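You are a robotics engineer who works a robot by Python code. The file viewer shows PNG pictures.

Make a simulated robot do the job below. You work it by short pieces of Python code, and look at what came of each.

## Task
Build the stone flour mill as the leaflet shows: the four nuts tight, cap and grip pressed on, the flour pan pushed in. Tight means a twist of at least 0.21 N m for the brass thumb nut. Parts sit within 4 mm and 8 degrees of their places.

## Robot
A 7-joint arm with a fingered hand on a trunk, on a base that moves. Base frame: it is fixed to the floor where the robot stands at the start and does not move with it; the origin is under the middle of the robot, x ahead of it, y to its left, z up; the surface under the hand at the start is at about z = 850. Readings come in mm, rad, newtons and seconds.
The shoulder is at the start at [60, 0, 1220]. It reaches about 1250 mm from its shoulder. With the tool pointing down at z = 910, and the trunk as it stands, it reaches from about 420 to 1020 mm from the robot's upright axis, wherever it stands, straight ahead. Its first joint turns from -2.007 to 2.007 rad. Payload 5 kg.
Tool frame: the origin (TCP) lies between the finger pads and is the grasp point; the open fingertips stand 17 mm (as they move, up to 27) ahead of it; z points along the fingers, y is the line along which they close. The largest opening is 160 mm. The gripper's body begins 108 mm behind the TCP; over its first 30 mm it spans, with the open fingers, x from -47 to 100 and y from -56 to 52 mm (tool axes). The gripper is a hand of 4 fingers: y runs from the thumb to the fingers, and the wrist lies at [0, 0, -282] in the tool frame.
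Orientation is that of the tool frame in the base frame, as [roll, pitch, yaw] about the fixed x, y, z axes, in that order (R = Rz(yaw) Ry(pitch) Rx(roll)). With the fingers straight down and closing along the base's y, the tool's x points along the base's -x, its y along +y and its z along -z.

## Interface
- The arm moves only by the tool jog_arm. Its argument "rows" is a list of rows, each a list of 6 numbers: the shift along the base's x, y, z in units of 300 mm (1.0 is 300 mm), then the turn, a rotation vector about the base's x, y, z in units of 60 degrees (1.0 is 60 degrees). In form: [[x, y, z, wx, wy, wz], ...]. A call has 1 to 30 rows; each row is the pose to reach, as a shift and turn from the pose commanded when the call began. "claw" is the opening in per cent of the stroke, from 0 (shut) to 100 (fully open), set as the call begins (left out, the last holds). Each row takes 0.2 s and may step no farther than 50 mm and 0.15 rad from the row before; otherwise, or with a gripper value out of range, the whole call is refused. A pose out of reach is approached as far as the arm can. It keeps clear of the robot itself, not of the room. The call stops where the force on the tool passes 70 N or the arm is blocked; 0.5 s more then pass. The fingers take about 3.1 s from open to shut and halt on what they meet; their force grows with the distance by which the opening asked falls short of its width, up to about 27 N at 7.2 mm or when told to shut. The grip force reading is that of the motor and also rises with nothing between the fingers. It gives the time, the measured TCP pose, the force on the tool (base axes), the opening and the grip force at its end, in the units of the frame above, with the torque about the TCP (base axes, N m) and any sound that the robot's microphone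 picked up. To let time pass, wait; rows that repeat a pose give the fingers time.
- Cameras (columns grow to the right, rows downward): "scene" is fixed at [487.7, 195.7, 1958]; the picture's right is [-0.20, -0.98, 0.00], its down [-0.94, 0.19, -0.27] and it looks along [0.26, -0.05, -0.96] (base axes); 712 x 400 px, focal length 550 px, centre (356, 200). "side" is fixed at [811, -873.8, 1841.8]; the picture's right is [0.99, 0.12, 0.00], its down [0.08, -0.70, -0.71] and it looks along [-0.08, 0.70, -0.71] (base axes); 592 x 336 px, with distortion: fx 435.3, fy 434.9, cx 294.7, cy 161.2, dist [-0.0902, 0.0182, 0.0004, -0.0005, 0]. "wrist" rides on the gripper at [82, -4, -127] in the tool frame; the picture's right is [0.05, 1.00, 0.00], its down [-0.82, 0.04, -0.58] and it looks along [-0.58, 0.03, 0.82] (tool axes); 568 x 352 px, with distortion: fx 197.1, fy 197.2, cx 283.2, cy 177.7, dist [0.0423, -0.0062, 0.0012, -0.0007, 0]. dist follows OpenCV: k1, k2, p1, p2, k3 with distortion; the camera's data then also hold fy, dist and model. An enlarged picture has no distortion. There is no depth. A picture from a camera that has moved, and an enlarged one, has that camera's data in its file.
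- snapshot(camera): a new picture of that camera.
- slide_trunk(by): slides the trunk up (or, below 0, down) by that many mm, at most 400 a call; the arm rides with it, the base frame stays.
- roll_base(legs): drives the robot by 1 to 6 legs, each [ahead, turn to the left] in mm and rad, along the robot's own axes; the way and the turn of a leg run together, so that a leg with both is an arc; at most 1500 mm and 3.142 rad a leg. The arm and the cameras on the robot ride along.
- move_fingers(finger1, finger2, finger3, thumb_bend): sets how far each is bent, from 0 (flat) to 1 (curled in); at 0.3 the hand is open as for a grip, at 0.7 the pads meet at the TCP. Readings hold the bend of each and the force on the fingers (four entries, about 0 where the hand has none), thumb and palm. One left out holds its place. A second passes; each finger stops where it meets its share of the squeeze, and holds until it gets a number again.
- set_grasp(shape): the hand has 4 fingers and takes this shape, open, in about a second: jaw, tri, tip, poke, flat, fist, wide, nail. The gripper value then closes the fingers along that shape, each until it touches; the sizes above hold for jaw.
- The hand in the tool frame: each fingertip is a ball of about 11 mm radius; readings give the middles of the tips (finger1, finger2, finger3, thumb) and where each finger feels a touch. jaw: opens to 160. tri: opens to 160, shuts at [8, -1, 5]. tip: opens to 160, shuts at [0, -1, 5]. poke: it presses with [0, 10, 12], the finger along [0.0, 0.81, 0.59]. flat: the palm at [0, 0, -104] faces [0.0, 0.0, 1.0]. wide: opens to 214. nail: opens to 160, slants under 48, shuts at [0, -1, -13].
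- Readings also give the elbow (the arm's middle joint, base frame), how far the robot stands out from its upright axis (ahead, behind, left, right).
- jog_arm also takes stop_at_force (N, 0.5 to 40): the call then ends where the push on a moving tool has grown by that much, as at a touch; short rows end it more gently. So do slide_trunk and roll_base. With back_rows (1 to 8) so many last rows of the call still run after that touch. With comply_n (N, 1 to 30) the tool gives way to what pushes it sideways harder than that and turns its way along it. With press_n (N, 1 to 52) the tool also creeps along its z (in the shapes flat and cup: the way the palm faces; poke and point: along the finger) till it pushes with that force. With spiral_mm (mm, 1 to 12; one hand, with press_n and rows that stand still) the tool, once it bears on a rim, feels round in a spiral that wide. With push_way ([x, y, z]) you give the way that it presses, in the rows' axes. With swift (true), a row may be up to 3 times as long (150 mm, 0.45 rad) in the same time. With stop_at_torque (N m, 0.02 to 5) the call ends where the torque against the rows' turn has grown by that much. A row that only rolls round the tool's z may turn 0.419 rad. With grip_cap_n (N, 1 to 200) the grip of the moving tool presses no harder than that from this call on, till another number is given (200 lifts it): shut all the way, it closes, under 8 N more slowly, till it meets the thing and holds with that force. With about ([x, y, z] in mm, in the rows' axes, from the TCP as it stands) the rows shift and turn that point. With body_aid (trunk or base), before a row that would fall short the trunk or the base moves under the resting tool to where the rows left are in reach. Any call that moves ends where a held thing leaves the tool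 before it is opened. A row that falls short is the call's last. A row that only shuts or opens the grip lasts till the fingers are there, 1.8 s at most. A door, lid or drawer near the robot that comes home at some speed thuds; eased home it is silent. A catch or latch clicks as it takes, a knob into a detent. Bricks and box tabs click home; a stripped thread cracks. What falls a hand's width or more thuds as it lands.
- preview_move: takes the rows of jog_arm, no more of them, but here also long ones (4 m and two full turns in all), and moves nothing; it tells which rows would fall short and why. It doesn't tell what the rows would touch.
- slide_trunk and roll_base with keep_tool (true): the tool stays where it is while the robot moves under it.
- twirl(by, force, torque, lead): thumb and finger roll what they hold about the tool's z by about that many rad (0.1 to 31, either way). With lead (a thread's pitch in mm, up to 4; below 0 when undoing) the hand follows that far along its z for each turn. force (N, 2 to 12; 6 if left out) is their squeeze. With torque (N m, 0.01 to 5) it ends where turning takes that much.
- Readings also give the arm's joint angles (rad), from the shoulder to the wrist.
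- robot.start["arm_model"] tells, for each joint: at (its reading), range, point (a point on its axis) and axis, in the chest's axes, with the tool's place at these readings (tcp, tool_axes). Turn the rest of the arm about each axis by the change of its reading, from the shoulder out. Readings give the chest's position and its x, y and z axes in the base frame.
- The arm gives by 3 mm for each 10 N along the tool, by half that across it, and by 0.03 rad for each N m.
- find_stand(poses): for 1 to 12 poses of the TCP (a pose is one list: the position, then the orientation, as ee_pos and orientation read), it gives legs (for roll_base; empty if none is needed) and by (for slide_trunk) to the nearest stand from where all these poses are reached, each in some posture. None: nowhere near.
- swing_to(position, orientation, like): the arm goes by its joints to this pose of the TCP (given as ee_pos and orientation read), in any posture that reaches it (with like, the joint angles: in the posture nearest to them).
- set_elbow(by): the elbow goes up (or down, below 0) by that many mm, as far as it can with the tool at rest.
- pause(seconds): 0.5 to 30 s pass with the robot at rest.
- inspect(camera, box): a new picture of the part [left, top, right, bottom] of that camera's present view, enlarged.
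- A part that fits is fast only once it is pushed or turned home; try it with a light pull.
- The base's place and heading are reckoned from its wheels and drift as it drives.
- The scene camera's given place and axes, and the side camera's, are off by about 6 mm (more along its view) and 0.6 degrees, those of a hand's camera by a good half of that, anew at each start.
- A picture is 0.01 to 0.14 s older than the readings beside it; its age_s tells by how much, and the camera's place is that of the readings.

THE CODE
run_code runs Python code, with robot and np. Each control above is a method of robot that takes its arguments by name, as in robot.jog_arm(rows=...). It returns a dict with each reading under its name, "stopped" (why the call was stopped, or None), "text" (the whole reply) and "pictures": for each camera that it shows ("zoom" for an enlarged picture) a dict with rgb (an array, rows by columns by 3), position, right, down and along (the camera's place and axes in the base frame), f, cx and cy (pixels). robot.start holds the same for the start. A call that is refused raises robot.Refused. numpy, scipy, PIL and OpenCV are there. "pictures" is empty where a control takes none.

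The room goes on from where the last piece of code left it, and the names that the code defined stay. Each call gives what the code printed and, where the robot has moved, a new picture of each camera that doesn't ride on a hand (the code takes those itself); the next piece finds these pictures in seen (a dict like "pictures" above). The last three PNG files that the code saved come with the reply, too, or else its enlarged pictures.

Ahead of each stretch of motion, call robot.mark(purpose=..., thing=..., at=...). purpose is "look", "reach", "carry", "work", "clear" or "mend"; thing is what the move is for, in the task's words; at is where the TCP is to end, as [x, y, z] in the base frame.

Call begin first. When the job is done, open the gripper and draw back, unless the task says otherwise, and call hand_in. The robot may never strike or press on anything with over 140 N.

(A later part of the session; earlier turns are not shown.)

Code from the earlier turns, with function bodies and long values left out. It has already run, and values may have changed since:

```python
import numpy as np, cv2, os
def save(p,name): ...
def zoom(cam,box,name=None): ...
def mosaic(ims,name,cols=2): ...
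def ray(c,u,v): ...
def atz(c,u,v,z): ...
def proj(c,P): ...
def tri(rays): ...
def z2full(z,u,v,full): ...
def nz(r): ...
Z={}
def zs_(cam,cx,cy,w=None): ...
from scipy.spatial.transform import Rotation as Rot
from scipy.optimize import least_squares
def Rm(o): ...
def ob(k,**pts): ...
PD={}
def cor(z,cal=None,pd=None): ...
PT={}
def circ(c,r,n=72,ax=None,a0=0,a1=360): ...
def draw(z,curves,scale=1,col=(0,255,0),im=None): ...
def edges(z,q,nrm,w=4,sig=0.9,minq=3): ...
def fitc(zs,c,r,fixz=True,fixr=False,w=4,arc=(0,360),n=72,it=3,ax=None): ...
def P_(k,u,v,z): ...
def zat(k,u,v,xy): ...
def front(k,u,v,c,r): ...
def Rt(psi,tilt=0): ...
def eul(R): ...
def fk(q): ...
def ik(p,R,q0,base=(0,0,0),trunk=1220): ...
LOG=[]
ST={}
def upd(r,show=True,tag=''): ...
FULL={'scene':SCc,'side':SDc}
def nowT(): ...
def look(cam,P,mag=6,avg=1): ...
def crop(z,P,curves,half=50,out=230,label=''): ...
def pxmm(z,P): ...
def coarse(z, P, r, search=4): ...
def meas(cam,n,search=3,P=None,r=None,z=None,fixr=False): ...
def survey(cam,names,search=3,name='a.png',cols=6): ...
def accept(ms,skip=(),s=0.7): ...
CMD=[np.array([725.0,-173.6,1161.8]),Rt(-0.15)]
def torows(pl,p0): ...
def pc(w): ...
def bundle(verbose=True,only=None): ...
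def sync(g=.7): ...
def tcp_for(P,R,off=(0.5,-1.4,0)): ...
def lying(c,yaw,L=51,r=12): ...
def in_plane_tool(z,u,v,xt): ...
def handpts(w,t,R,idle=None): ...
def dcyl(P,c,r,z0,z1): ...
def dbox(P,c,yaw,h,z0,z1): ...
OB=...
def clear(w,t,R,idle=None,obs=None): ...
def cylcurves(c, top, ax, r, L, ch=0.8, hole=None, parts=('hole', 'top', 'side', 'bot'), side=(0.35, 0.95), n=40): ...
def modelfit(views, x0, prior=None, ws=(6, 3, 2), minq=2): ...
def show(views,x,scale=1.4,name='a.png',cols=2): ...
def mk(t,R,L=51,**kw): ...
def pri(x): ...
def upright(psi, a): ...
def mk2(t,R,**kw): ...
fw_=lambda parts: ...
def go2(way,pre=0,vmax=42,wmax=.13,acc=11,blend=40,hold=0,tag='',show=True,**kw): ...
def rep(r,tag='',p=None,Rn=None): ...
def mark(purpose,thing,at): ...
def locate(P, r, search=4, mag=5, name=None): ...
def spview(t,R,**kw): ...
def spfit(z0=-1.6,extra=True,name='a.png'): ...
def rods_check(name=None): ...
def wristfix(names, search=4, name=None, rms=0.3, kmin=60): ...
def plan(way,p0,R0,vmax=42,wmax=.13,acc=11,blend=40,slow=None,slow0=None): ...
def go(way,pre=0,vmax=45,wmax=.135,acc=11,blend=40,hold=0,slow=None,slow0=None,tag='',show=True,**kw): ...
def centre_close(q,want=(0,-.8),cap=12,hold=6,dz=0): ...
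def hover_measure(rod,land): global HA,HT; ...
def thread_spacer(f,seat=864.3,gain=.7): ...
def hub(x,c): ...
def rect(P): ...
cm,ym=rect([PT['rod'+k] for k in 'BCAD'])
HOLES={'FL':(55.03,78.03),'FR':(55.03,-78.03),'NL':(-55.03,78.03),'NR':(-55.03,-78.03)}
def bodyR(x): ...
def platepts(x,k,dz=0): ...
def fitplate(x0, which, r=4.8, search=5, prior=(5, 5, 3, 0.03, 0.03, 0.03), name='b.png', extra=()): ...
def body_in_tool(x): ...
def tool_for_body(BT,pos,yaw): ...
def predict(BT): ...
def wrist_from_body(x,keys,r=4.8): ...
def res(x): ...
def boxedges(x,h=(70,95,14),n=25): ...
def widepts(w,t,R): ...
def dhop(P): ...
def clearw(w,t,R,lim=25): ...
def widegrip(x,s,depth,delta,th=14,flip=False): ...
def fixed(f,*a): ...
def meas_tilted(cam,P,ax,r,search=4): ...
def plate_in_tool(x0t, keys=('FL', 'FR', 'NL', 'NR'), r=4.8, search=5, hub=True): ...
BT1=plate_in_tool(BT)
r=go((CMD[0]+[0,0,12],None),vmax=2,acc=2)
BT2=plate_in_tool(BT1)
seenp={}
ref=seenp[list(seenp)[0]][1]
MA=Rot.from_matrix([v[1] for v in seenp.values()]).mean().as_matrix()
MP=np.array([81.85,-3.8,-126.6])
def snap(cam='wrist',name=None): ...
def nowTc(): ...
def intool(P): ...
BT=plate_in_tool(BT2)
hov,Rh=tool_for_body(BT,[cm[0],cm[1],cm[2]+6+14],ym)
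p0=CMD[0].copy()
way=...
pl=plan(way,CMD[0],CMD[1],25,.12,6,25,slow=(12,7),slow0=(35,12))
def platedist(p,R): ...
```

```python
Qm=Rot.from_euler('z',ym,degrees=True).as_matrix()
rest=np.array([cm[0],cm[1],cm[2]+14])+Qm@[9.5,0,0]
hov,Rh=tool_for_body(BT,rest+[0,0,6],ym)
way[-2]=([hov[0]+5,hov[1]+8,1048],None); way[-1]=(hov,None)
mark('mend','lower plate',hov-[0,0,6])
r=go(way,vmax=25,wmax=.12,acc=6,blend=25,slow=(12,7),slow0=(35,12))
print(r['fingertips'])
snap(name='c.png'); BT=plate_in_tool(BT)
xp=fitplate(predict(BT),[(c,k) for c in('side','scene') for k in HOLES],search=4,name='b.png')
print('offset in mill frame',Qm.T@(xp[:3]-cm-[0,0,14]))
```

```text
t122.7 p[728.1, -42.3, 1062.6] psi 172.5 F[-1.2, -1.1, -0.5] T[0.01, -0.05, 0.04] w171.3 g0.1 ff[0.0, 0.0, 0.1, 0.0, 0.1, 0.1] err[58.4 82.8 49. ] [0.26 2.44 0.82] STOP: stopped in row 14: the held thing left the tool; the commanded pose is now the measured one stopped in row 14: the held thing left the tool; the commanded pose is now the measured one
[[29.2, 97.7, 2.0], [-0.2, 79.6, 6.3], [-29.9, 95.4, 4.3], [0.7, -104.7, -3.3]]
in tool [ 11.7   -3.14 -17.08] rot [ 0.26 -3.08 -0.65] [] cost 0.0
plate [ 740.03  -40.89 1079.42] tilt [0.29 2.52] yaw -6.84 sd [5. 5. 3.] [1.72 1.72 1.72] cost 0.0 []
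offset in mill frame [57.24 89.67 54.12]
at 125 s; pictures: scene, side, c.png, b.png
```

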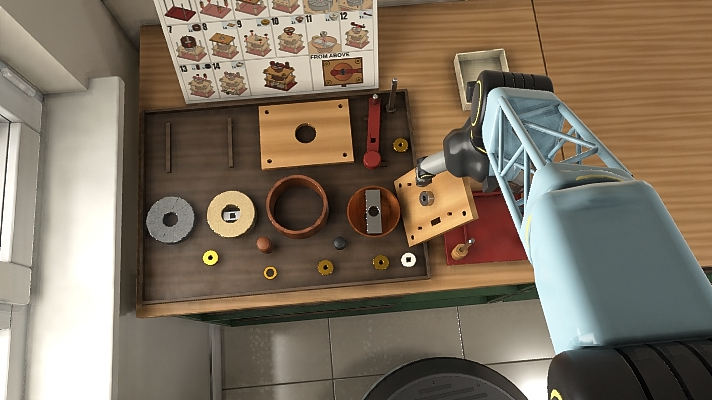

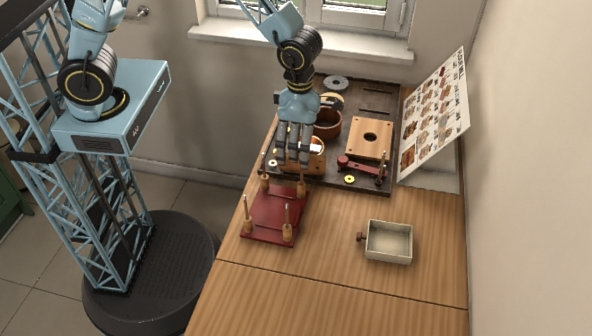

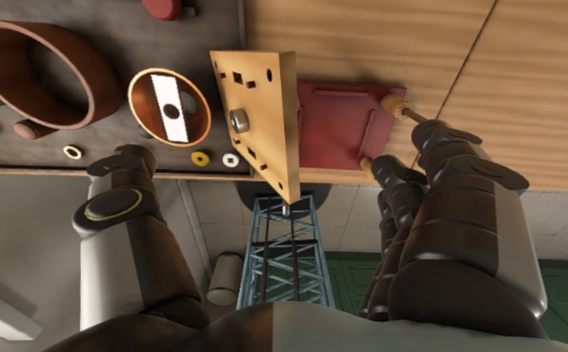

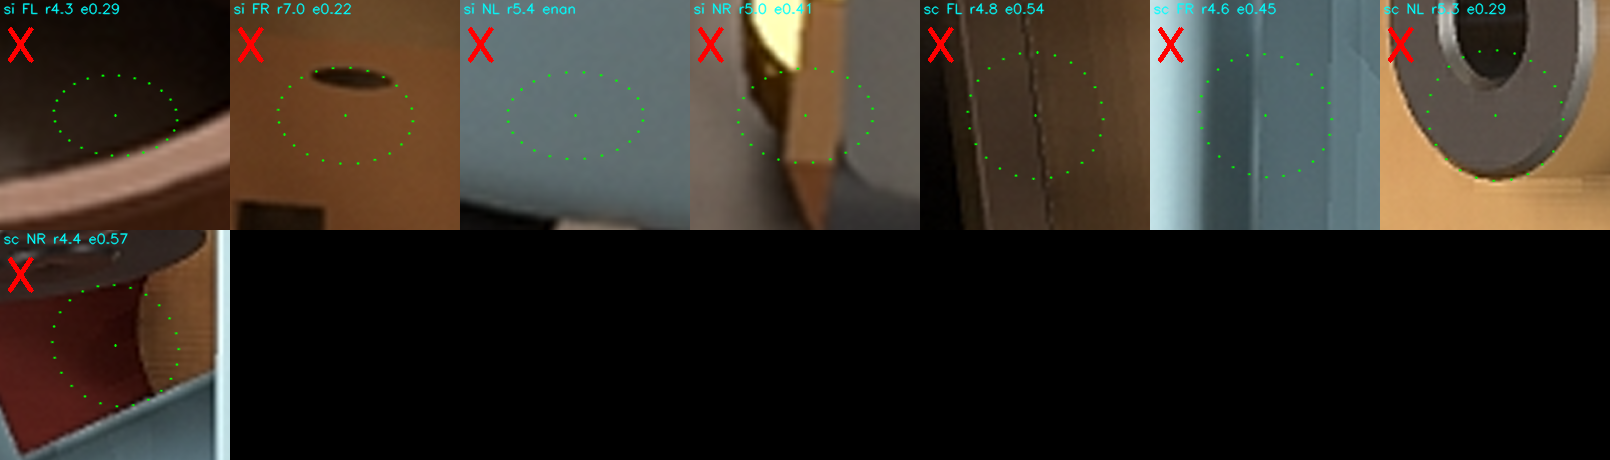

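```python
print(LOG[-1]['text'])
a=snap('scene'); b=snap('side'); snap()
za=look('scene',[720,0,940],mag=5); zb=look('side',[720,0,930],mag=5); zc=look('wrist',[720,0,940],mag=1.9); zd=look('scene',[670,80,880],mag=5)
mosaic([za,zb,zc,zd],'a.png')
ms=survey('side',['rodA','rodC','rodD','bear'],2,None)
ms=survey('scene',['hop','nut4','bear','nut3','p2NR'],4,'b.png')
```

```text
clock: 122.7
ee_pos: [728.1, -42.3, 1062.6]
orientation: [3.136, -0.011, -0.13]
wrist_force: [-1.2, -1.1, -0.5]
ft_torque: [0.01, -0.05, 0.04]
grip_width: 171.3
grip_force: 0.1
shape: wide
bend: [0.25, 0.35, 0.27, 0.06]
finger forces: [0.0, 0.0, 0.1, 0.0, 0.1, 0.1]
fingertips: [[29.2, 97.7, 2.0], [-0.2, 79.6, 6.3], [-29.9, 95.4, 4.3], [0.7, -104.7, -3.3]]
joint angles: [-0.305, 0.419, -0.449, 2.053, 0.262, 0.716, 1.393]
elbow: [400.4, 51.2, 1662.1]
joints allow a turn about the tool's z of: [2.269, -5.585]
trunk travel left (down, up): [-576.0, 414.0]
robot x, y, heading: [108.5, -0.7, -0.007]
stands out: [726.0, 310.0, 350.0, 350.0]
chest position: [109.4, -0.5, 1220.9]
chest axes: [[1.0, -0.0011, 0.0005], [0.0011, 1.0, 0.0002], [-0.0005, -0.0002, 1.0]]
stopped in row 14: the held thing left the tool; the commanded pose is now the measured one
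side rodA [-0.18 -0.13] r 3.07 e 0.24 k 72
side rodC [-0.41 -0.23] r 2.89 e 0.26 k 67
side rodD [-0.32 -0.25] r 2.99 e 0.24 k 72
side bear [-0.49  0.57] r 13.38 e 0.05 k 63
scene hop [-1.73  0.34] r 10.48 e 0.22 k 72
scene nut4 [-0.11 -0.04] r 4.57 e 0.29 k 72
scene bear [-0.05  0.06] r 14.00 e 0.29 k 65
scene nut3 [-0.34 -0.08] r 4.58 e 0.48 k 72
scene p2NR [0.1  0.03] r 4.87 e 0.20 k 72
at 129 s; pictures: a.png, b.png
```

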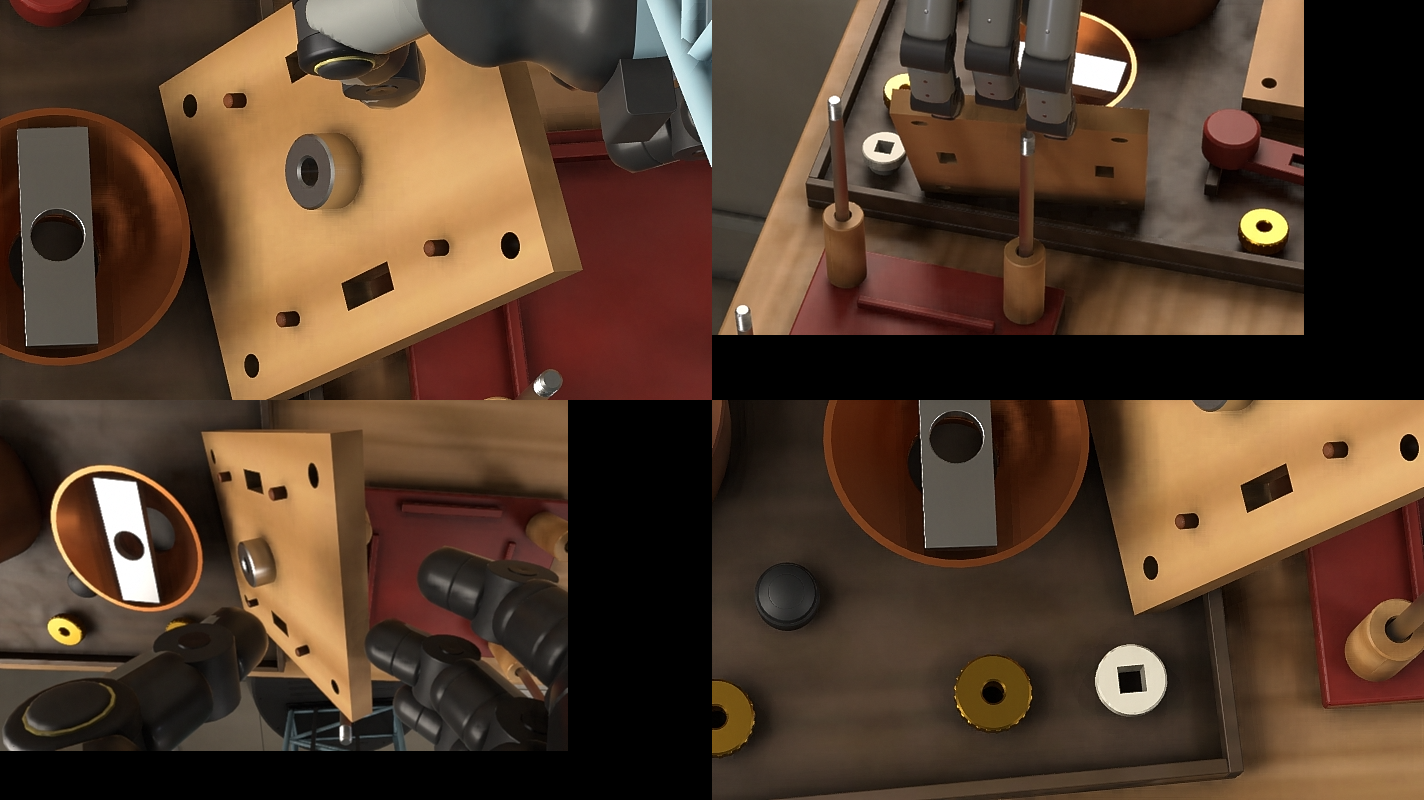

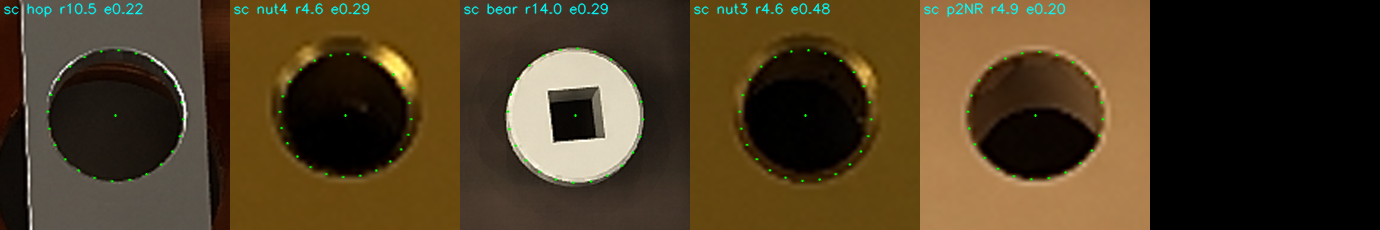

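```python
g=wristfix(['hop','nut2','rodC'],name=None)
pk=[(za,'FL',0,(190,106)),(za,'NL',0,(251,365)),(za,'NR',0,(510,245)),(zc,'FL',0,(213,56)),(zc,'FR',0,(313,75)),(zc,'NR',0,(336,287)),(zb,'NR',-14,(207,123)),(zb,'FR',-14,(407,140))]
def res(x): return np.concatenate([proj(cor(z),platepts(x,k,dz))-np.array(uv) for z,k,dz,uv in pk]+[proj(cor(za),x[:3]+bodyR(x)@[0,0,16])-[309,171]])
s=least_squares(res,[730,10,945,-1.0,0,0.],x_scale=[1,1,1,.01,.01,.01]); xl=s.x; Rl=bodyR(xl); print(xl[:3],Rl,s.fun.round(1))
print(np.array([xl[:3]+Rl@np.array([a*70,b*95,c]) for c in(0,-14) for a in(1,-1) for b in(1,-1)]))
mosaic([draw(z,boxedges(xl)) for z in(za,zb,zc)],'a.png')
print('tilt',np.degrees(np.arccos(Rl[2,2])),'rodB in plate',Rl.T@(PT['rodB']-xl[:3]),'rodA',Rl.T@(PT['rodA']-xl[:3]))
```

```text
wrist hop [-0.57  0.53] r 10.81 e 0.23 k 72
wrist nut2 [0.6  0.47] r 5.12 e 0.01 k 72
wrist rodC [ 1.49 -0.13] r 2.97 e 0.20 k 72
fix from ['hop', 'rodC'] [-0.59 -0.07 -0.31] [-0.04 -0.02 -0.33] cost 3.4 true-cmd [ 1.35  0.6  -1.65]
[731.32   4.86 947.36] [[ 1.    0.    0.  ]
 [-0.    0.51  0.86]
 [-0.   -0.86  0.51]] [ 0.6 -1.   0.7 -0.2  0.7 -0.6  0.2  2.   0.2  1.8 -0.6  0.4  0.8  0.8  0.5  1.1 -2.8 -0.3]
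[[ 801.45   53.14  865.66]
 [ 801.18  -43.94 1028.99]
 [ 661.45   53.66  865.73]
 [ 661.18  -43.43 1029.06]
 [ 801.41   41.11  858.51]
 [ 801.13  -55.98 1021.83]
 [ 661.41   41.62  858.58]
 [ 661.13  -55.46 1021.9 ]]
tilt 59.27102093224063 rodB in plate [  5.14 -84.09 -16.31] rodA [-103.97  -76.76   -4.12]
at 129 s; pictures: a.png
```

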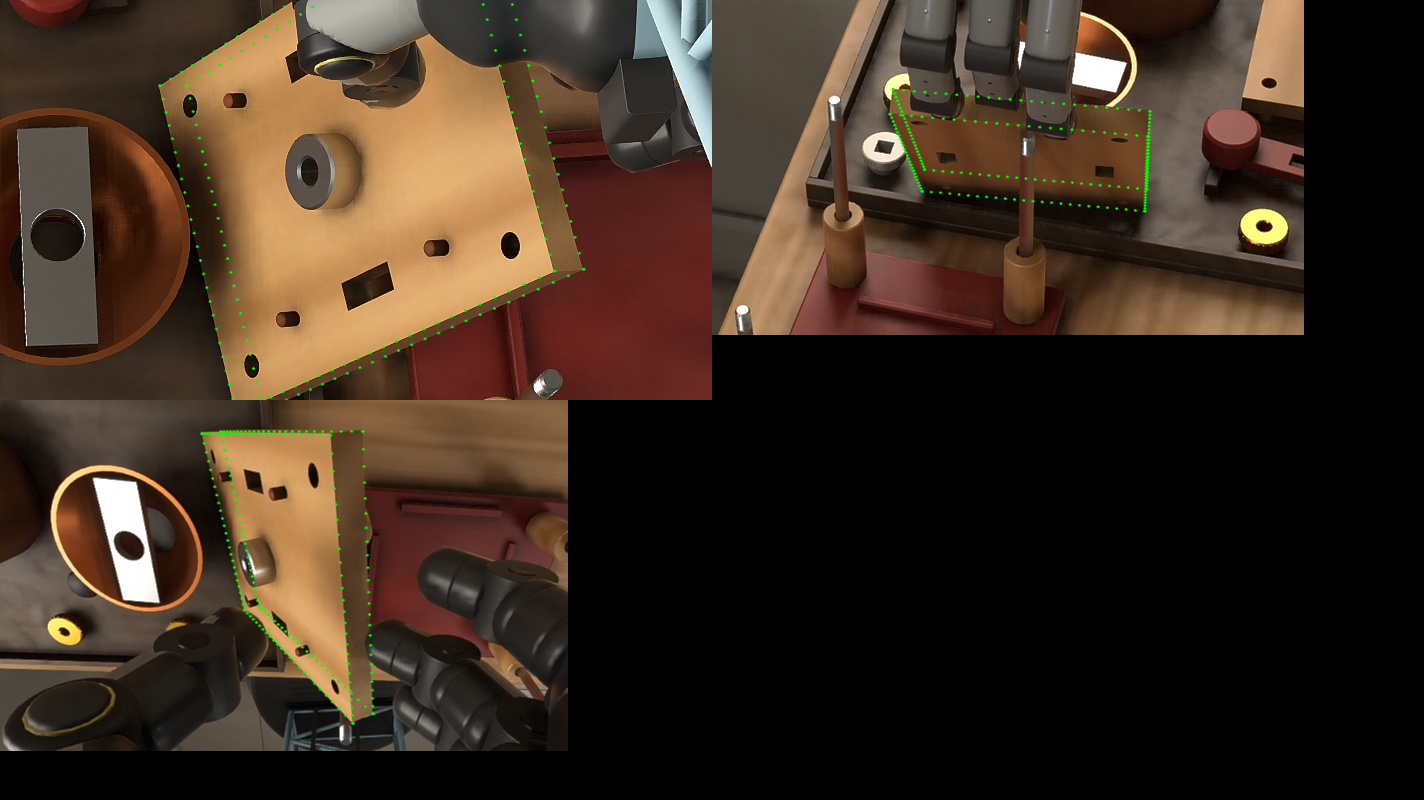

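```python
def jawpts(w,t,R):
    u=(w-46)/114.
    L=lambda a,b:tuple(np.array(a)*(1-u)+np.array(b)*u)
    ch=[([(0,-36,-108),L((0,-63,-56),(0,-72,-60)),L((0,-45,-19),(0,-86,-22)),L((0,-36,4.6),(0,-92.7,3.1))],13.)]+[([(x,38,-110),L((x,62,-54),(x,72,-60)),L((x,50,-17),(x,88,-22)),L((x,32.6,6.3),(x,90.5,7))],11.5) for x in(0,30,-30)]
    out=[]
    for k,(c,r_) in enumerate(ch):
        c=np.array(c,float)
        for a,b in zip(c[:-1],c[1:]):
            for s in np.linspace(0,1,8): out.append([*(t+R@(a+s*(b-a))),r_,k])
    W=widepts(200,t,R); return np.vstack([out,W[W[:,4]>3]])
def clearj(w,t,R,lim=25,fn=None):
    H=(fn or jawpts)(w,t,R); o={}
    for k,f in OB.items():
        d=f(H)-H[:,3]
        if d.min()<lim: o[k]=(round(float(d.min()),1),int(H[d.argmin(),4]))
    return o
def dplate(P,x,th=14):
    q=(P[:,:3]-x[:3])@bodyR(x)+[0,0,th/2]; d=abs(q)-[70,95,th/2]; return np.linalg.norm(np.maximum(d,0),axis=1)+np.minimum(d.max(1),0)
OB['plate']=fixed(dplate,xl.copy())
def jawgrip(x,s=0,depth=7.5):
    Rb=bodyR(x); Rg=Rb@Rt(-90); return x[:3]+Rb@np.array([0,s,-depth])-Rg@np.array([0,-1.,5.]),Rg
tg,Rg=jawgrip(xl,-3); print(tg,Rg[:,2],clearj(160,tg,Rg))
pre=tg+Rl[:,2]*40+[0,0,6]
way=[(np.array([730,-15,1085.]),Rt(-160,-5)),(np.array([731,70,1060.]),Rt(-100,-45)),(pre+Rl[:,2]*22+[0,0,8],Rg),(pre,None)]
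pl=plan(way,CMD[0],CMD[1],35,.135,9,30,slow=(15,10)); print(len(pl),robot.preview_move(rows=[[float(a) for a in x_] for x_ in torows(pl,CMD[0])])['text'])
print([min((w,k) for k,w in clearj(160,p,Rot.from_rotvec(v).as_matrix()@CMD[1],300).items()) for p,v in pl])
```

```text
[732.3    1.17 948.66] [-0.   -0.86 -0.51] {'hopper': (12.6, 5), 'rodA': (21.4, 0), 'plate': (6.5, 0)}
20 every row is in reach
fingertips at the last pose, as now bent (base frame): [[747.0, 46.0, 945.0], [739.0, 30.0, 971.0], [746.0, 16.0, 997.0], [716.0, 33.0, 972.0]]
[((69.0, 3), 'plate'), ((69.4, 3), 'plate'), ((64.1, 2), 'plate'), ((57.5, 2), 'plate'), ((51.3, 2), 'plate'), ((43.5, 2), 'plate'), ((34.5, 2), 'plate'), ((29.4, 2), 'plate'), ((30.6, 2), 'plate'), ((36.2, 1), 'plate'), ((41.0, 1), 'plate'), ((50.2, 3), 'plate'), ((57.3, 3), 'plate'), ((67.8, 3), 'plate'), ((71.0, 3), 'plate'), ((62.2, 3), 'plate'), ((54.0, 3), 'plate'), ((43.7, 3), 'plate'), ((35.2, 1), 'plate'), ((28.4, 1), 'plate')]
at 129 s; pictures: scene, side
```

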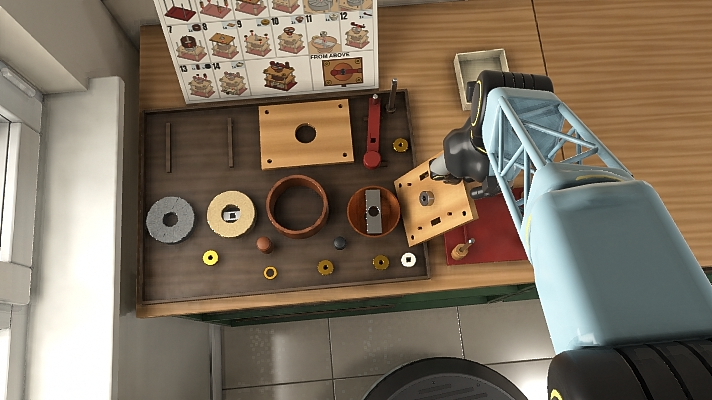

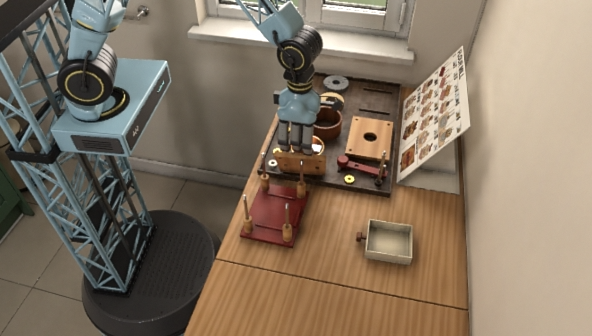

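```python
mark('mend','fallen lower plate',tg)
r=robot.set_grasp(shape='jaw'); upd(r,False); rep(r)
r=go(way,vmax=35,acc=9,blend=30,slow=(15,10),claw=100)
print(r['fingertips'],r['joint angles'])
snap(name='c.png')
B0=plate_in_tool(body_in_tool(xl),search=6); print('expected',Rg.T@(xl[:3]-pre))
t,R=nowTc(); a=look('side',t,mag=3); b=look('scene',t+[0,60,0],mag=3)
mosaic([a,b],'a.png')
```

```text
t129.4 p[728.5, -41.9, 1062.2] psi 172.6 F[1.2, -0.3, 0.1] T[0.01, 0.02, -0.03] w159.1 g0.0 ff[0.1, 0.0, 0.1, 0.0, 0.1, 0.1] 
 t133.8 p[732.5, 36.4, 973.4] psi -90.2 F[0.8, 0.3, -0.8] T[-0.02, 0.03, -0.04] w159.7 g0.1 ff[0.0, 0.0, 0.1, 0.1, 0.0, 0.0] err[ 0.1  0.8 -1.7] [-0.32  0.22  0.03] 
[[29.8, 90.5, 5.8], [0.0, 91.1, 5.6], [-29.2, 89.5, 7.3], [0.2, -92.5, 3.4]] [-0.75, 0.887, -0.372, 1.874, -0.712, 1.084, 0.995]
in tool [ 8.06 -1.12 39.8 ] rot [-0.5  -0.31 90.33] ['FR', 'NR'] cost 0.0
expected [ 8.16 -1.   40.57]
at 134 s; pictures: scene, side, c.png, a.png
```

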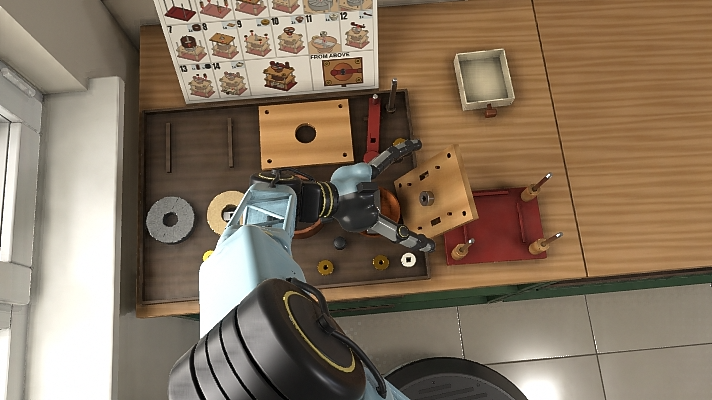

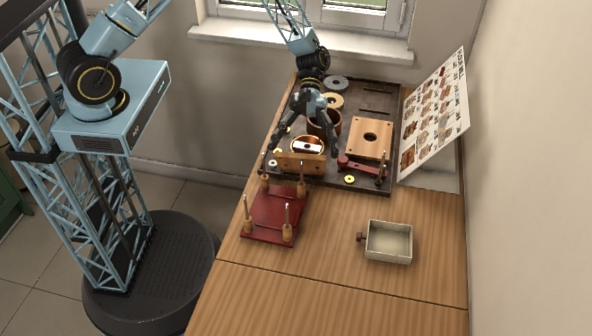

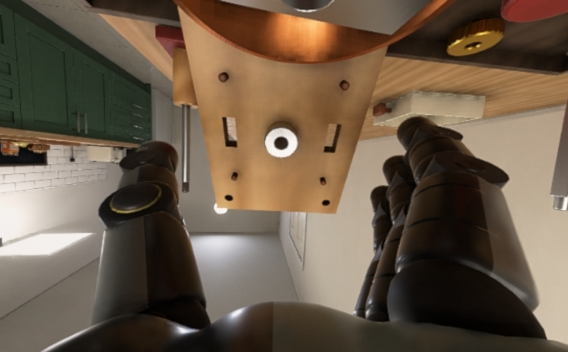

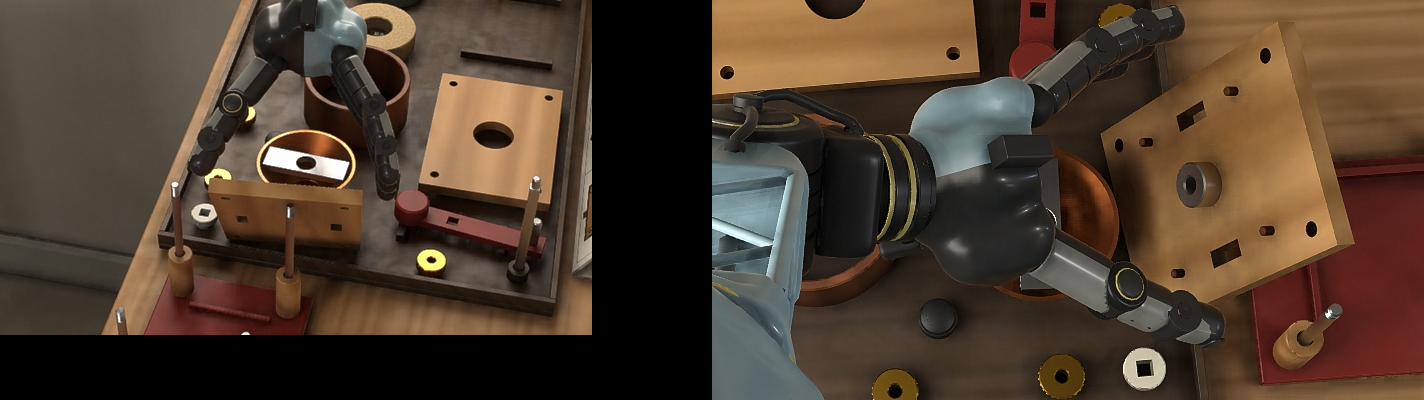

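```python
def in_plane_tool(z,u,v,xt):
    t,R=nowTc(); o,d=ray(cor(z),u,v); o=R.T@(o-t); d=R.T@d; return o+d*(xt-o[0])/d[0]
a=look('scene',t+R@[0,-85,-25],mag=7); b=look('scene',t+R@[-30,85,-25],mag=7)
tips=[t+R@np.array(p) for p in r['fingertips']]
grid=[t+R@np.array([0,y,z]) for y in(-93,-83,-73) for z in(-37,-17,3)]; grid2=[t+R@np.array([-30,y,z]) for y in(90,80,70) for z in(-33,-13,7)]
mosaic([draw(a,[grid]),draw(b,[grid2])],'a.png')
```

```text
at 134 s; pictures: a.png
```

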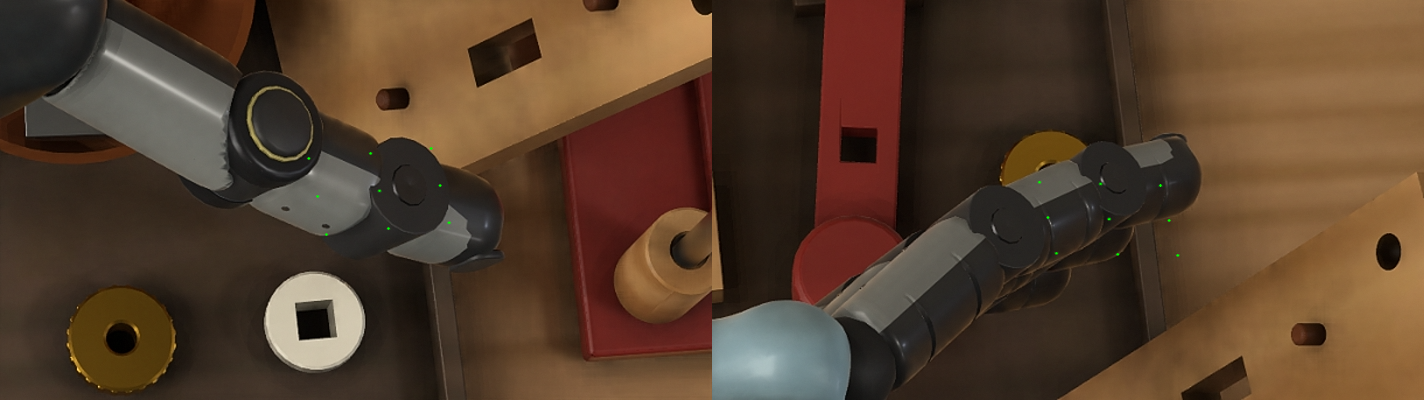

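```python
d=B0[0]-np.array([3.,-1.2,-3.3]); print(d)
r=go((CMD[0]+CMD[1]@d,None),vmax=6,acc=4,stop_at_force=3)
if not r['stopped']:
    r=go((CMD[0],None),hold=6,claw=0,grip_cap_n=200); print(r['fingertips'],r['bend'])
snap(name='c.png'); BT=plate_in_tool((B0[0]-d,B0[1]),search=4)
```

```text
[ 5.06  0.08 43.1 ]
 t136.1 p[732.8, 1.6, 947.7] psi -90.2 F[-0.6, 0.6, -0.2] T[-0.01, -0.06, -0.04] w159.7 g0.0 ff[0.0, 0.0, 0.0, 0.0, 0.0, 0.1] err[ 0.4  0.5 -1. ] [-0.2   0.16  0.01] 
 t138.4 p[733.2, 1.4, 947.2] psi -90.2 F[-0.07, 0.01, -0.05] T[0.0, -0.08, -0.01] w133.8 g27.0 ff[9.1, 9.1, 9.7, 0.0, 27.3, 0.1] err[ 0.8  0.3 -1.5] [-0.2   0.02  0.03] touch: [[29.6, 67.3, 7.0], [-0.7, 68.4, 6.9], [-29.9, 67.9, 5.7], [-0.7, -71.3, -0.6]]
[[30.3, 75.9, 6.7], [0.5, 75.5, 6.7], [-30.5, 76.1, 5.7], [0.3, -80.7, 5.0]] [0.37, 0.37, 0.37, 0.36]
in tool [ 3.29 -1.24 -3.5 ] rot [-0.48 -0.55 90.22] ['FR', 'NR'] cost 0.0
at 138 s; pictures: scene, side, c.png
```

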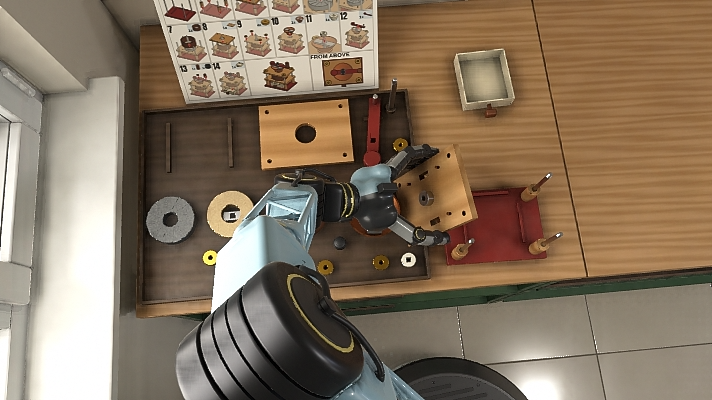

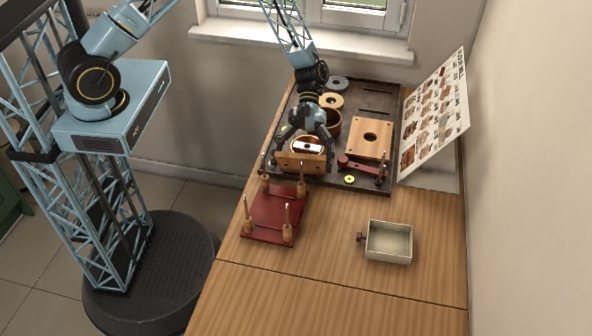

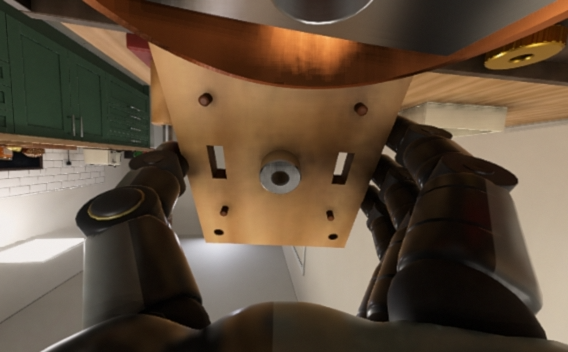

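```python
OB.pop('plate')
hov,Rh=tool_for_body(BT,[cm[0],cm[1],cm[2]+6+14],ym)
p0=CMD[0].copy(); rv=Rot.from_matrix(Rh@CMD[1].T).as_rotvec()
part=lambda u:Rot.from_rotvec(u*rv).as_matrix()@CMD[1]
way=[(p0+[0,1,58],None),(p0+[-8,-12,92],part(.5)),(np.array([705,-45,1046.]),Rh)]
pl=plan(way,CMD[0],CMD[1],22,.10,5,20,slow0=(15,8)); print(len(pl))
def lowedge(p,R):
    Rb=R@BT[1]; c=p+R@BT[0]; P=np.vstack(boxedges(np.r_[c,0,0,0])); P=c+(P-c)@Rb.T; return round(float(dhop(P).min()),1)
print([(float(platedist(p,Rot.from_rotvec(v).as_matrix()@CMD[1])),lowedge(p,Rot.from_rotvec(v).as_matrix()@CMD[1]),min([w[0] for w in clearj(140,p,Rot.from_rotvec(v).as_matrix()@CMD[1],300).values()])) for p,v in pl])
```

```text
17
[(3.0, 32.1, 18.1), (7.1, 27.4, 25.6), (11.8, 21.8, 25.8), (19.0, 13.3, 26.0), (27.3, 12.4, 25.7), (28.4, 22.3, 23.9), (27.9, 30.5, 22.7), (28.2, 42.0, 22.5), (29.3, 54.8, 23.5), (30.0, 67.5, 24.5), (27.8, 78.1, 22.6), (24.5, 87.7, 19.6), (22.1, 97.7, 17.7), (20.6, 107.7, 17.0), (20.1, 115.8, 17.4), (20.1, 121.4, 18.0), (20.2, 124.2, 18.3)]
at 138 s; pictures: none, as the robot has not moved
```

```python
mark('carry','lower plate',hov-[0,0,101])
r=go(way,vmax=22,wmax=.10,acc=5,blend=20,slow0=(15,8))
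print(r['fingertips'])
if not r['stopped']:
    snap(name='c.png'); BT=plate_in_tool(BT,search=3)
```

```text
t142.3 p[707.1, -44.4, 1045.1] psi -97.3 F[0.7, -0.3, -2.7] T[0.01, -0.05, 0.01] w133.1 g27.1 ff[9.0, 9.1, 9.4, 0.0, 27.3, 0.0] err[ 2.1  0.6 -0.9] [-0.27 -0.07  0.08] touch: [[29.6, 67.0, 6.6], [-0.3, 67.6, 7.1], [-29.7, 68.6, 5.8], [-0.2, -72.0, -0.5]]
[[30.3, 75.9, 6.7], [0.5, 75.5, 6.7], [-30.5, 76.1, 5.7], [-0.5, -80.9, 4.0]]
in tool [ 3.34 -1.47 -4.93] rot [ 0.39  0.26 90.06] ['FL', 'FR', 'NL', 'NR'] cost 0.1
at 142 s; pictures: scene, side, c.png
```

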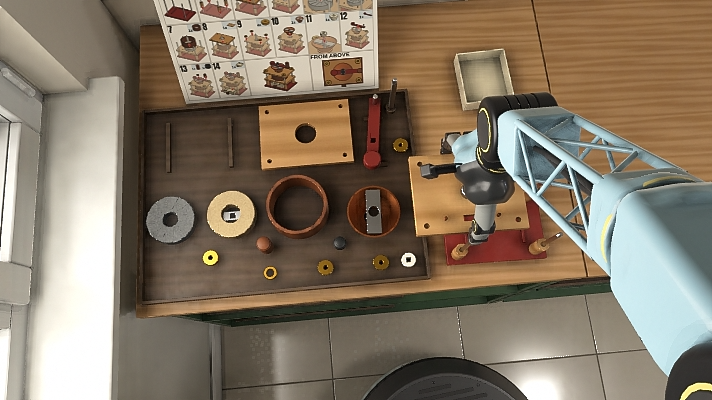

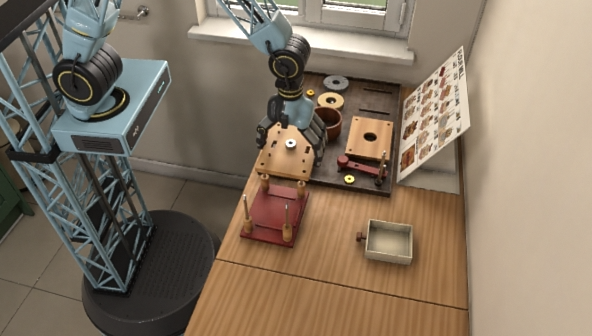

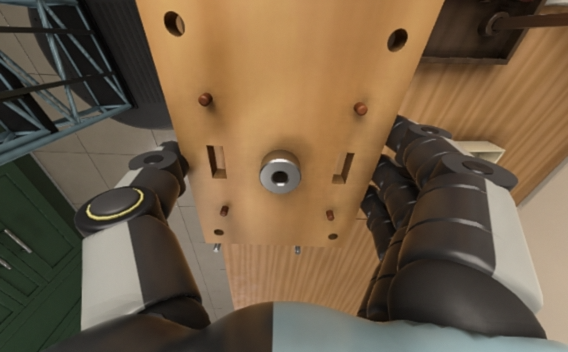

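```python
hov,Rh=tool_for_body(BT,[cm[0],cm[1],cm[2]+6+14],ym)
r=go([([hov[0],hov[1],1044],Rh),(hov,None)],vmax=20,acc=5,blend=14,slow=(8,6))
if not r['stopped']:
    snap(name='c.png'); BT=plate_in_tool(BT,search=3)
    xp=fitplate(predict(BT),[(c,k) for c in('side','scene') for k in HOLES],search=4,name='b.png',prior=(3,3,3,.004,.004,.01))
    for k,rd in zip(('FL','FR','NL','NR'),'BCAD'): print(k,platepts(xp,k,-14)-PT['rod'+rd])
    print('pred',predict(BT)[:3],np.degrees(predict(BT)[3:]),ym)
```

```text
t144.5 p[672.8, -125.2, 1023.3] psi -97.3 F[-0.6, 0.0, -4.2] T[0.02, -0.03, -0.03] w133.1 g27.5 ff[9.1, 9.1, 9.2, 0.0, 27.5, 0.0] err[ 0.4  0.5 -3.1] [-0.56  0.    0.31] touch: [[30.0, 67.6, 6.8], [-0.4, 68.2, 7.3], [-30.1, 68.2, 5.4], [0.1, -72.0, -1.2]]
in tool [ 3.32 -1.45 -4.92] rot [ 0.4   0.25 90.06] ['FL', 'FR', 'NL', 'NR'] cost 0.0
plate [ 671.09 -122.07 1028.45] tilt [-0.45 -0.01] yaw -7.40 sd [0.13 0.14 0.31] [0.2  0.17 0.08] cost 0.9 [('si', 'FR'), ('si', 'NR'), ('sc', 'FL'), ('sc', 'NL'), ('sc', 'NR')]
FL [-0.56  0.26  2.61]
FR [0.02 0.16 3.82]
NL [-0.64 -0.19  2.49]
NR [-0.05 -0.3   3.68]
pred [ 672.51 -120.71 1028.9 ] [-0.45 -0.02 -7.42] -7.629608144755262
at 144 s; pictures: scene, side, c.png, b.png
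```

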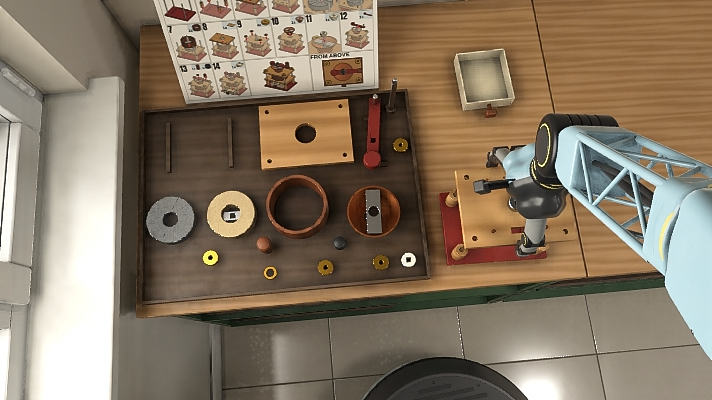

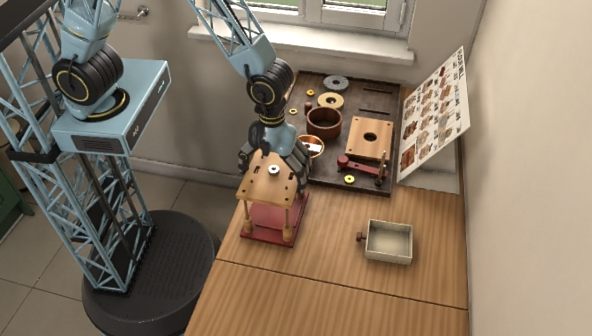

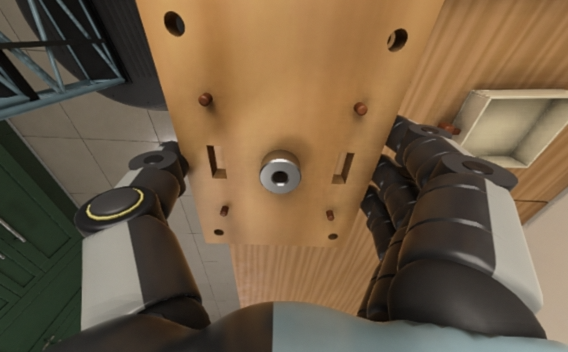

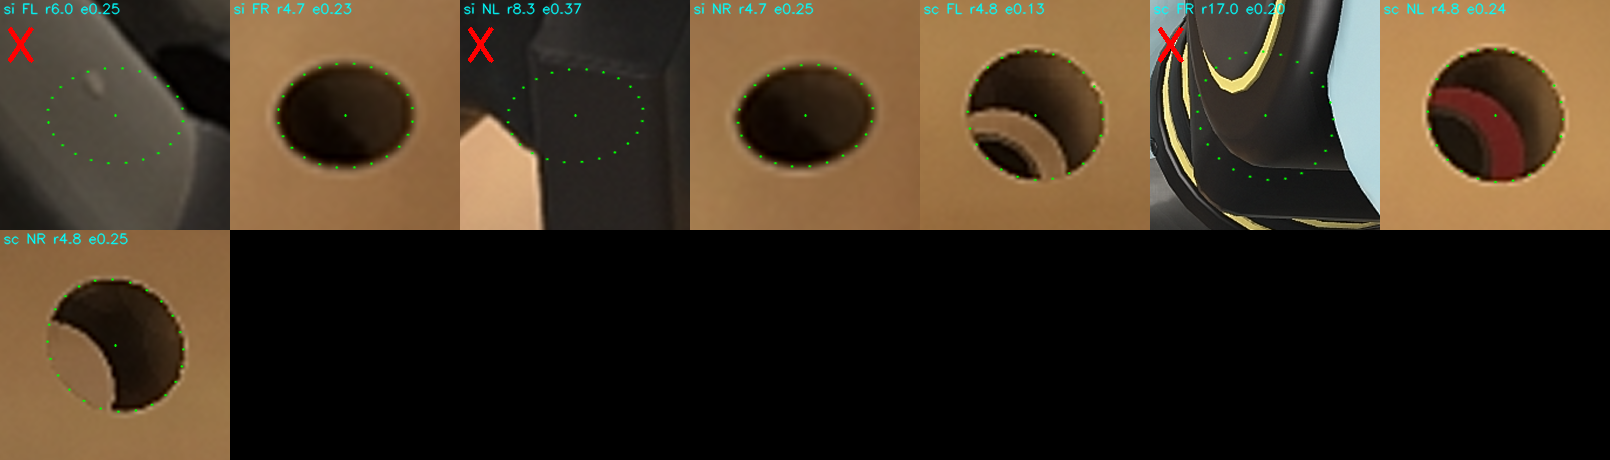

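```python
p=CMD[0]+[.3,0,0]; R2=Rot.from_euler('z',-.2,degrees=True).as_matrix()@CMD[1]
r=go([(p+[0,0,-1.5],R2),(p+[0,0,-103],None)],vmax=5,acc=3,blend=1,slow0=(10,3),stop_at_force=5)
print(r['fingertips'])
a=look('side',[cm[0],cm[1],930],mag=4); b=look('scene',[cm[0],cm[1],930],mag=4); mosaic([a,b],'a.png')
```

```text
t146.3 p[672.3, -124.8, 1009.2] psi -97.7 F[-1.3, -0.6, -1.6] T[0.04, -0.08, -0.03] w132.8 g26.4 ff[8.6, 9.2, 9.0, 0.1, 27.4, 0.0] err[-0.4  0.9 85.8] [-0.53 -0.17  0.05] STOP: stopped in row 7: the force on the tool changed by as much as was asked; the commanded pose now lies on the row's line, as far along as the tool got touch: [[30.9, 67.5, 7.5], [-0.2, 68.5, 7.5], [-29.9, 67.4, 6.4], [0.2, -72.0, -1.4]] | stopped in row 7: the force on the tool changed by as much as was asked; the commanded pose now lies on the row's line, as far along as the tool got
[[30.3, 75.9, 6.7], [0.5, 75.5, 6.7], [-30.5, 76.1, 5.7], [0.3, -82.0, 4.3]]
at 146 s; pictures: scene, side, a.png
```

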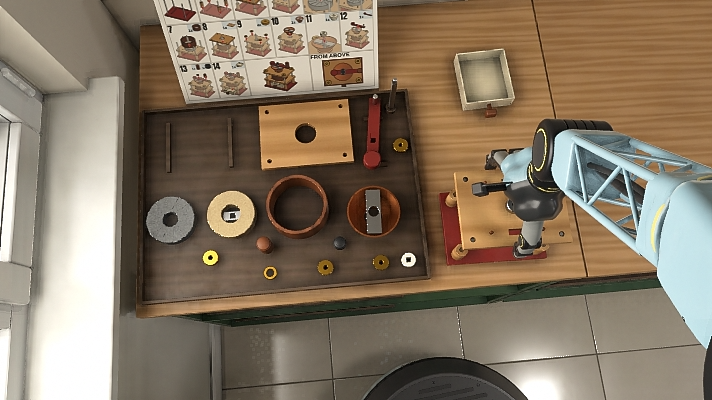

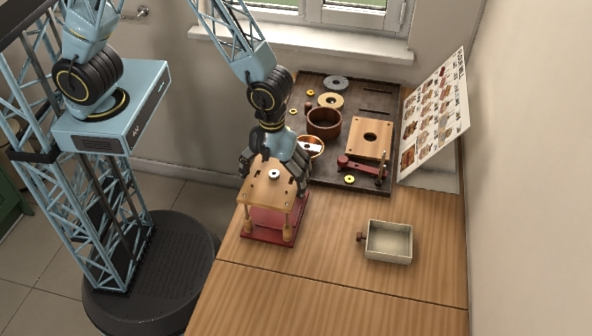

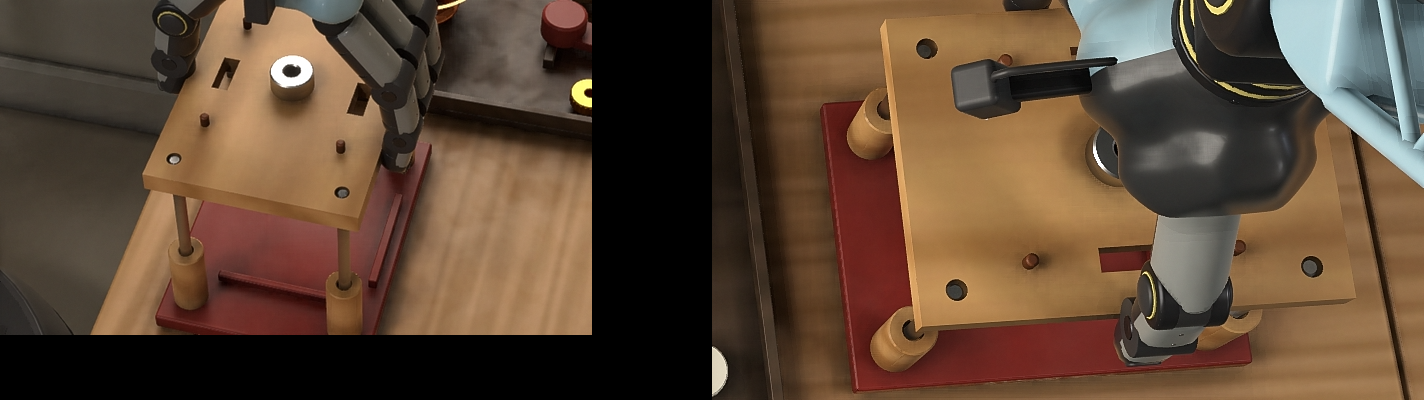

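```python
p=CMD[0]+[-.7,-.2,0]
r=go([(p+[0,0,-2],None),(np.array([p[0],p[1],921]),None)],vmax=5,acc=3,blend=1,stop_at_force=8)
print(r['fingertips'])
a=look('side',[cm[0],cm[1],930],mag=4); b=look('scene',[cm[0],cm[1],930],mag=4); mosaic([a,b],'a.png')
```

```text
t147.4 p[673.1, -126.5, 1005.8] psi -97.6 F[0.0, -0.1, -3.0] T[-0.03, -0.02, 0.04] w132.5 g27.0 ff[8.7, 9.1, 8.7, 0.1, 26.9, 0.0] err[ 1.5 -1.5 84.8] [-0.54 -0.23  0.16] STOP: stopped in row 3: the force on the tool changed by as much as was asked; the commanded pose now lies on the row's line, as far along as the tool got touch: [[30.5, 68.1, 5.5], [0.1, 68.1, 7.3], [-30.4, 67.6, 5.8], [0.1, -71.3, -1.0]] | stopped in row 3: the force on the tool changed by as much as was asked; the commanded pose now lies on the row's line, as far along as the tool got
[[30.2, 76.8, 5.9], [0.5, 75.5, 6.7], [-30.5, 76.1, 5.7], [0.3, -82.0, 4.3]]
at 147 s; pictures: scene, side, a.png
```

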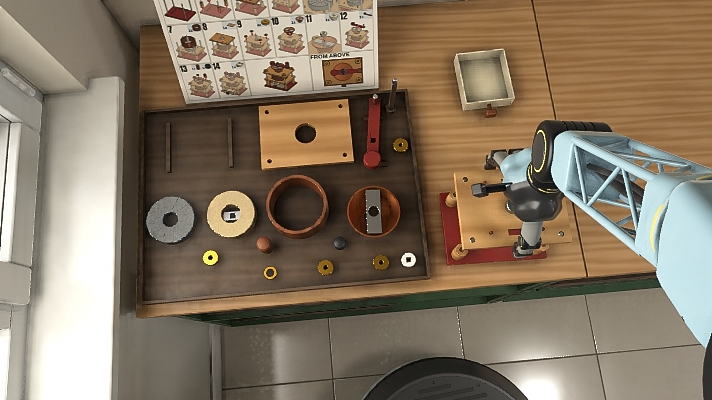

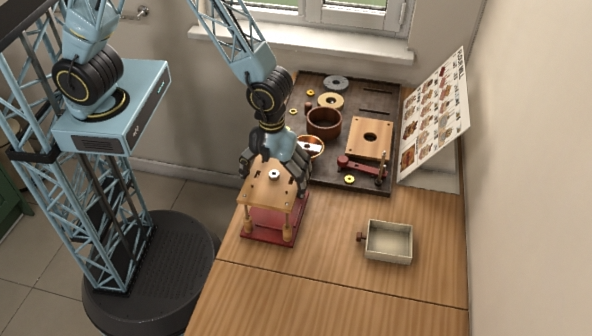

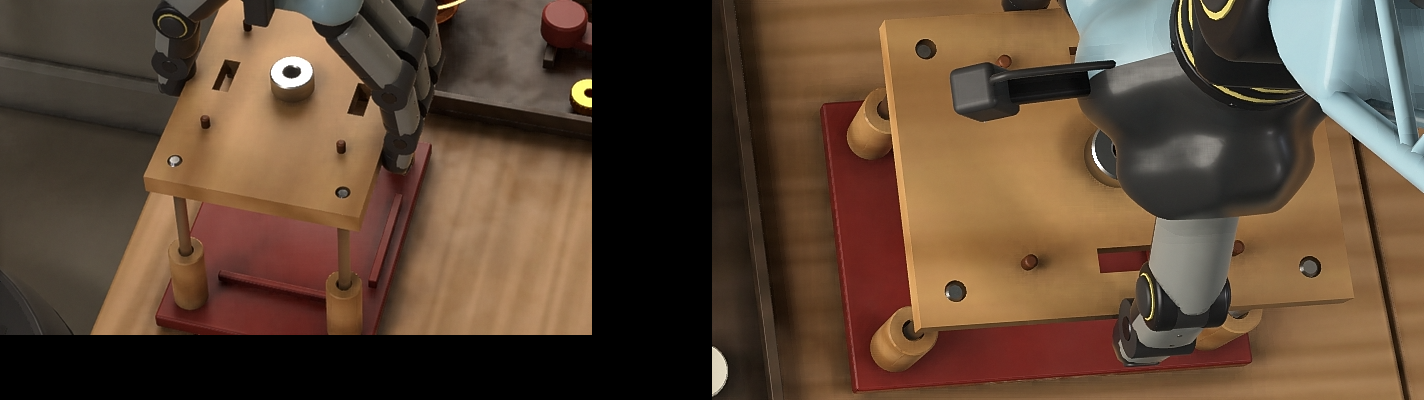

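```python
snap(); BT=plate_in_tool(BT,search=3)
xp=fitplate(predict(BT),[(c,k) for c in('side','scene') for k in HOLES],search=3,name='b.png',prior=(3,3,3,.004,.004,.01))
for k,rd in zip(('FL','FR','NL','NR'),'BCAD'): print(k,platepts(xp,k,0)-PT['rod'+rd],platepts(xp,k,-14)-PT['rod'+rd])
ims=[]
for k in HOLES:
    P=platepts(xp,k); z=look('wrist',P); ims.append(crop(z,P,[],half=9*pxmm(z,P),out=340,label=k))
mosaic(ims,'a.png',4)
```

```text
in tool [ 3.33 -1.63 -5.81] rot [ 0.17  1.08 89.99] ['FL', 'FR', 'NL', 'NR'] cost 0.0
plate [ 671.54 -122.55 1011.48] tilt [-0.18 -1.11] yaw -7.76 sd [0.14 0.17 0.4 ] [0.2  0.2  0.08] cost 0.3 [('si', 'FR'), ('sc', 'FL'), ('sc', 'NL'), ('sc', 'NR')]
FL [ 0.31 -0.52  1.21] [  0.58  -0.56 -12.78]
FR [-0.08 -0.49  1.29] [  0.2   -0.53 -12.7 ]
NL [ 0.35 -0.28 -0.93] [  0.62  -0.33 -14.93]
NR [-0.03 -0.27 -0.87] [  0.24  -0.31 -14.86]
at 147 s; pictures: b.png, a.png
```

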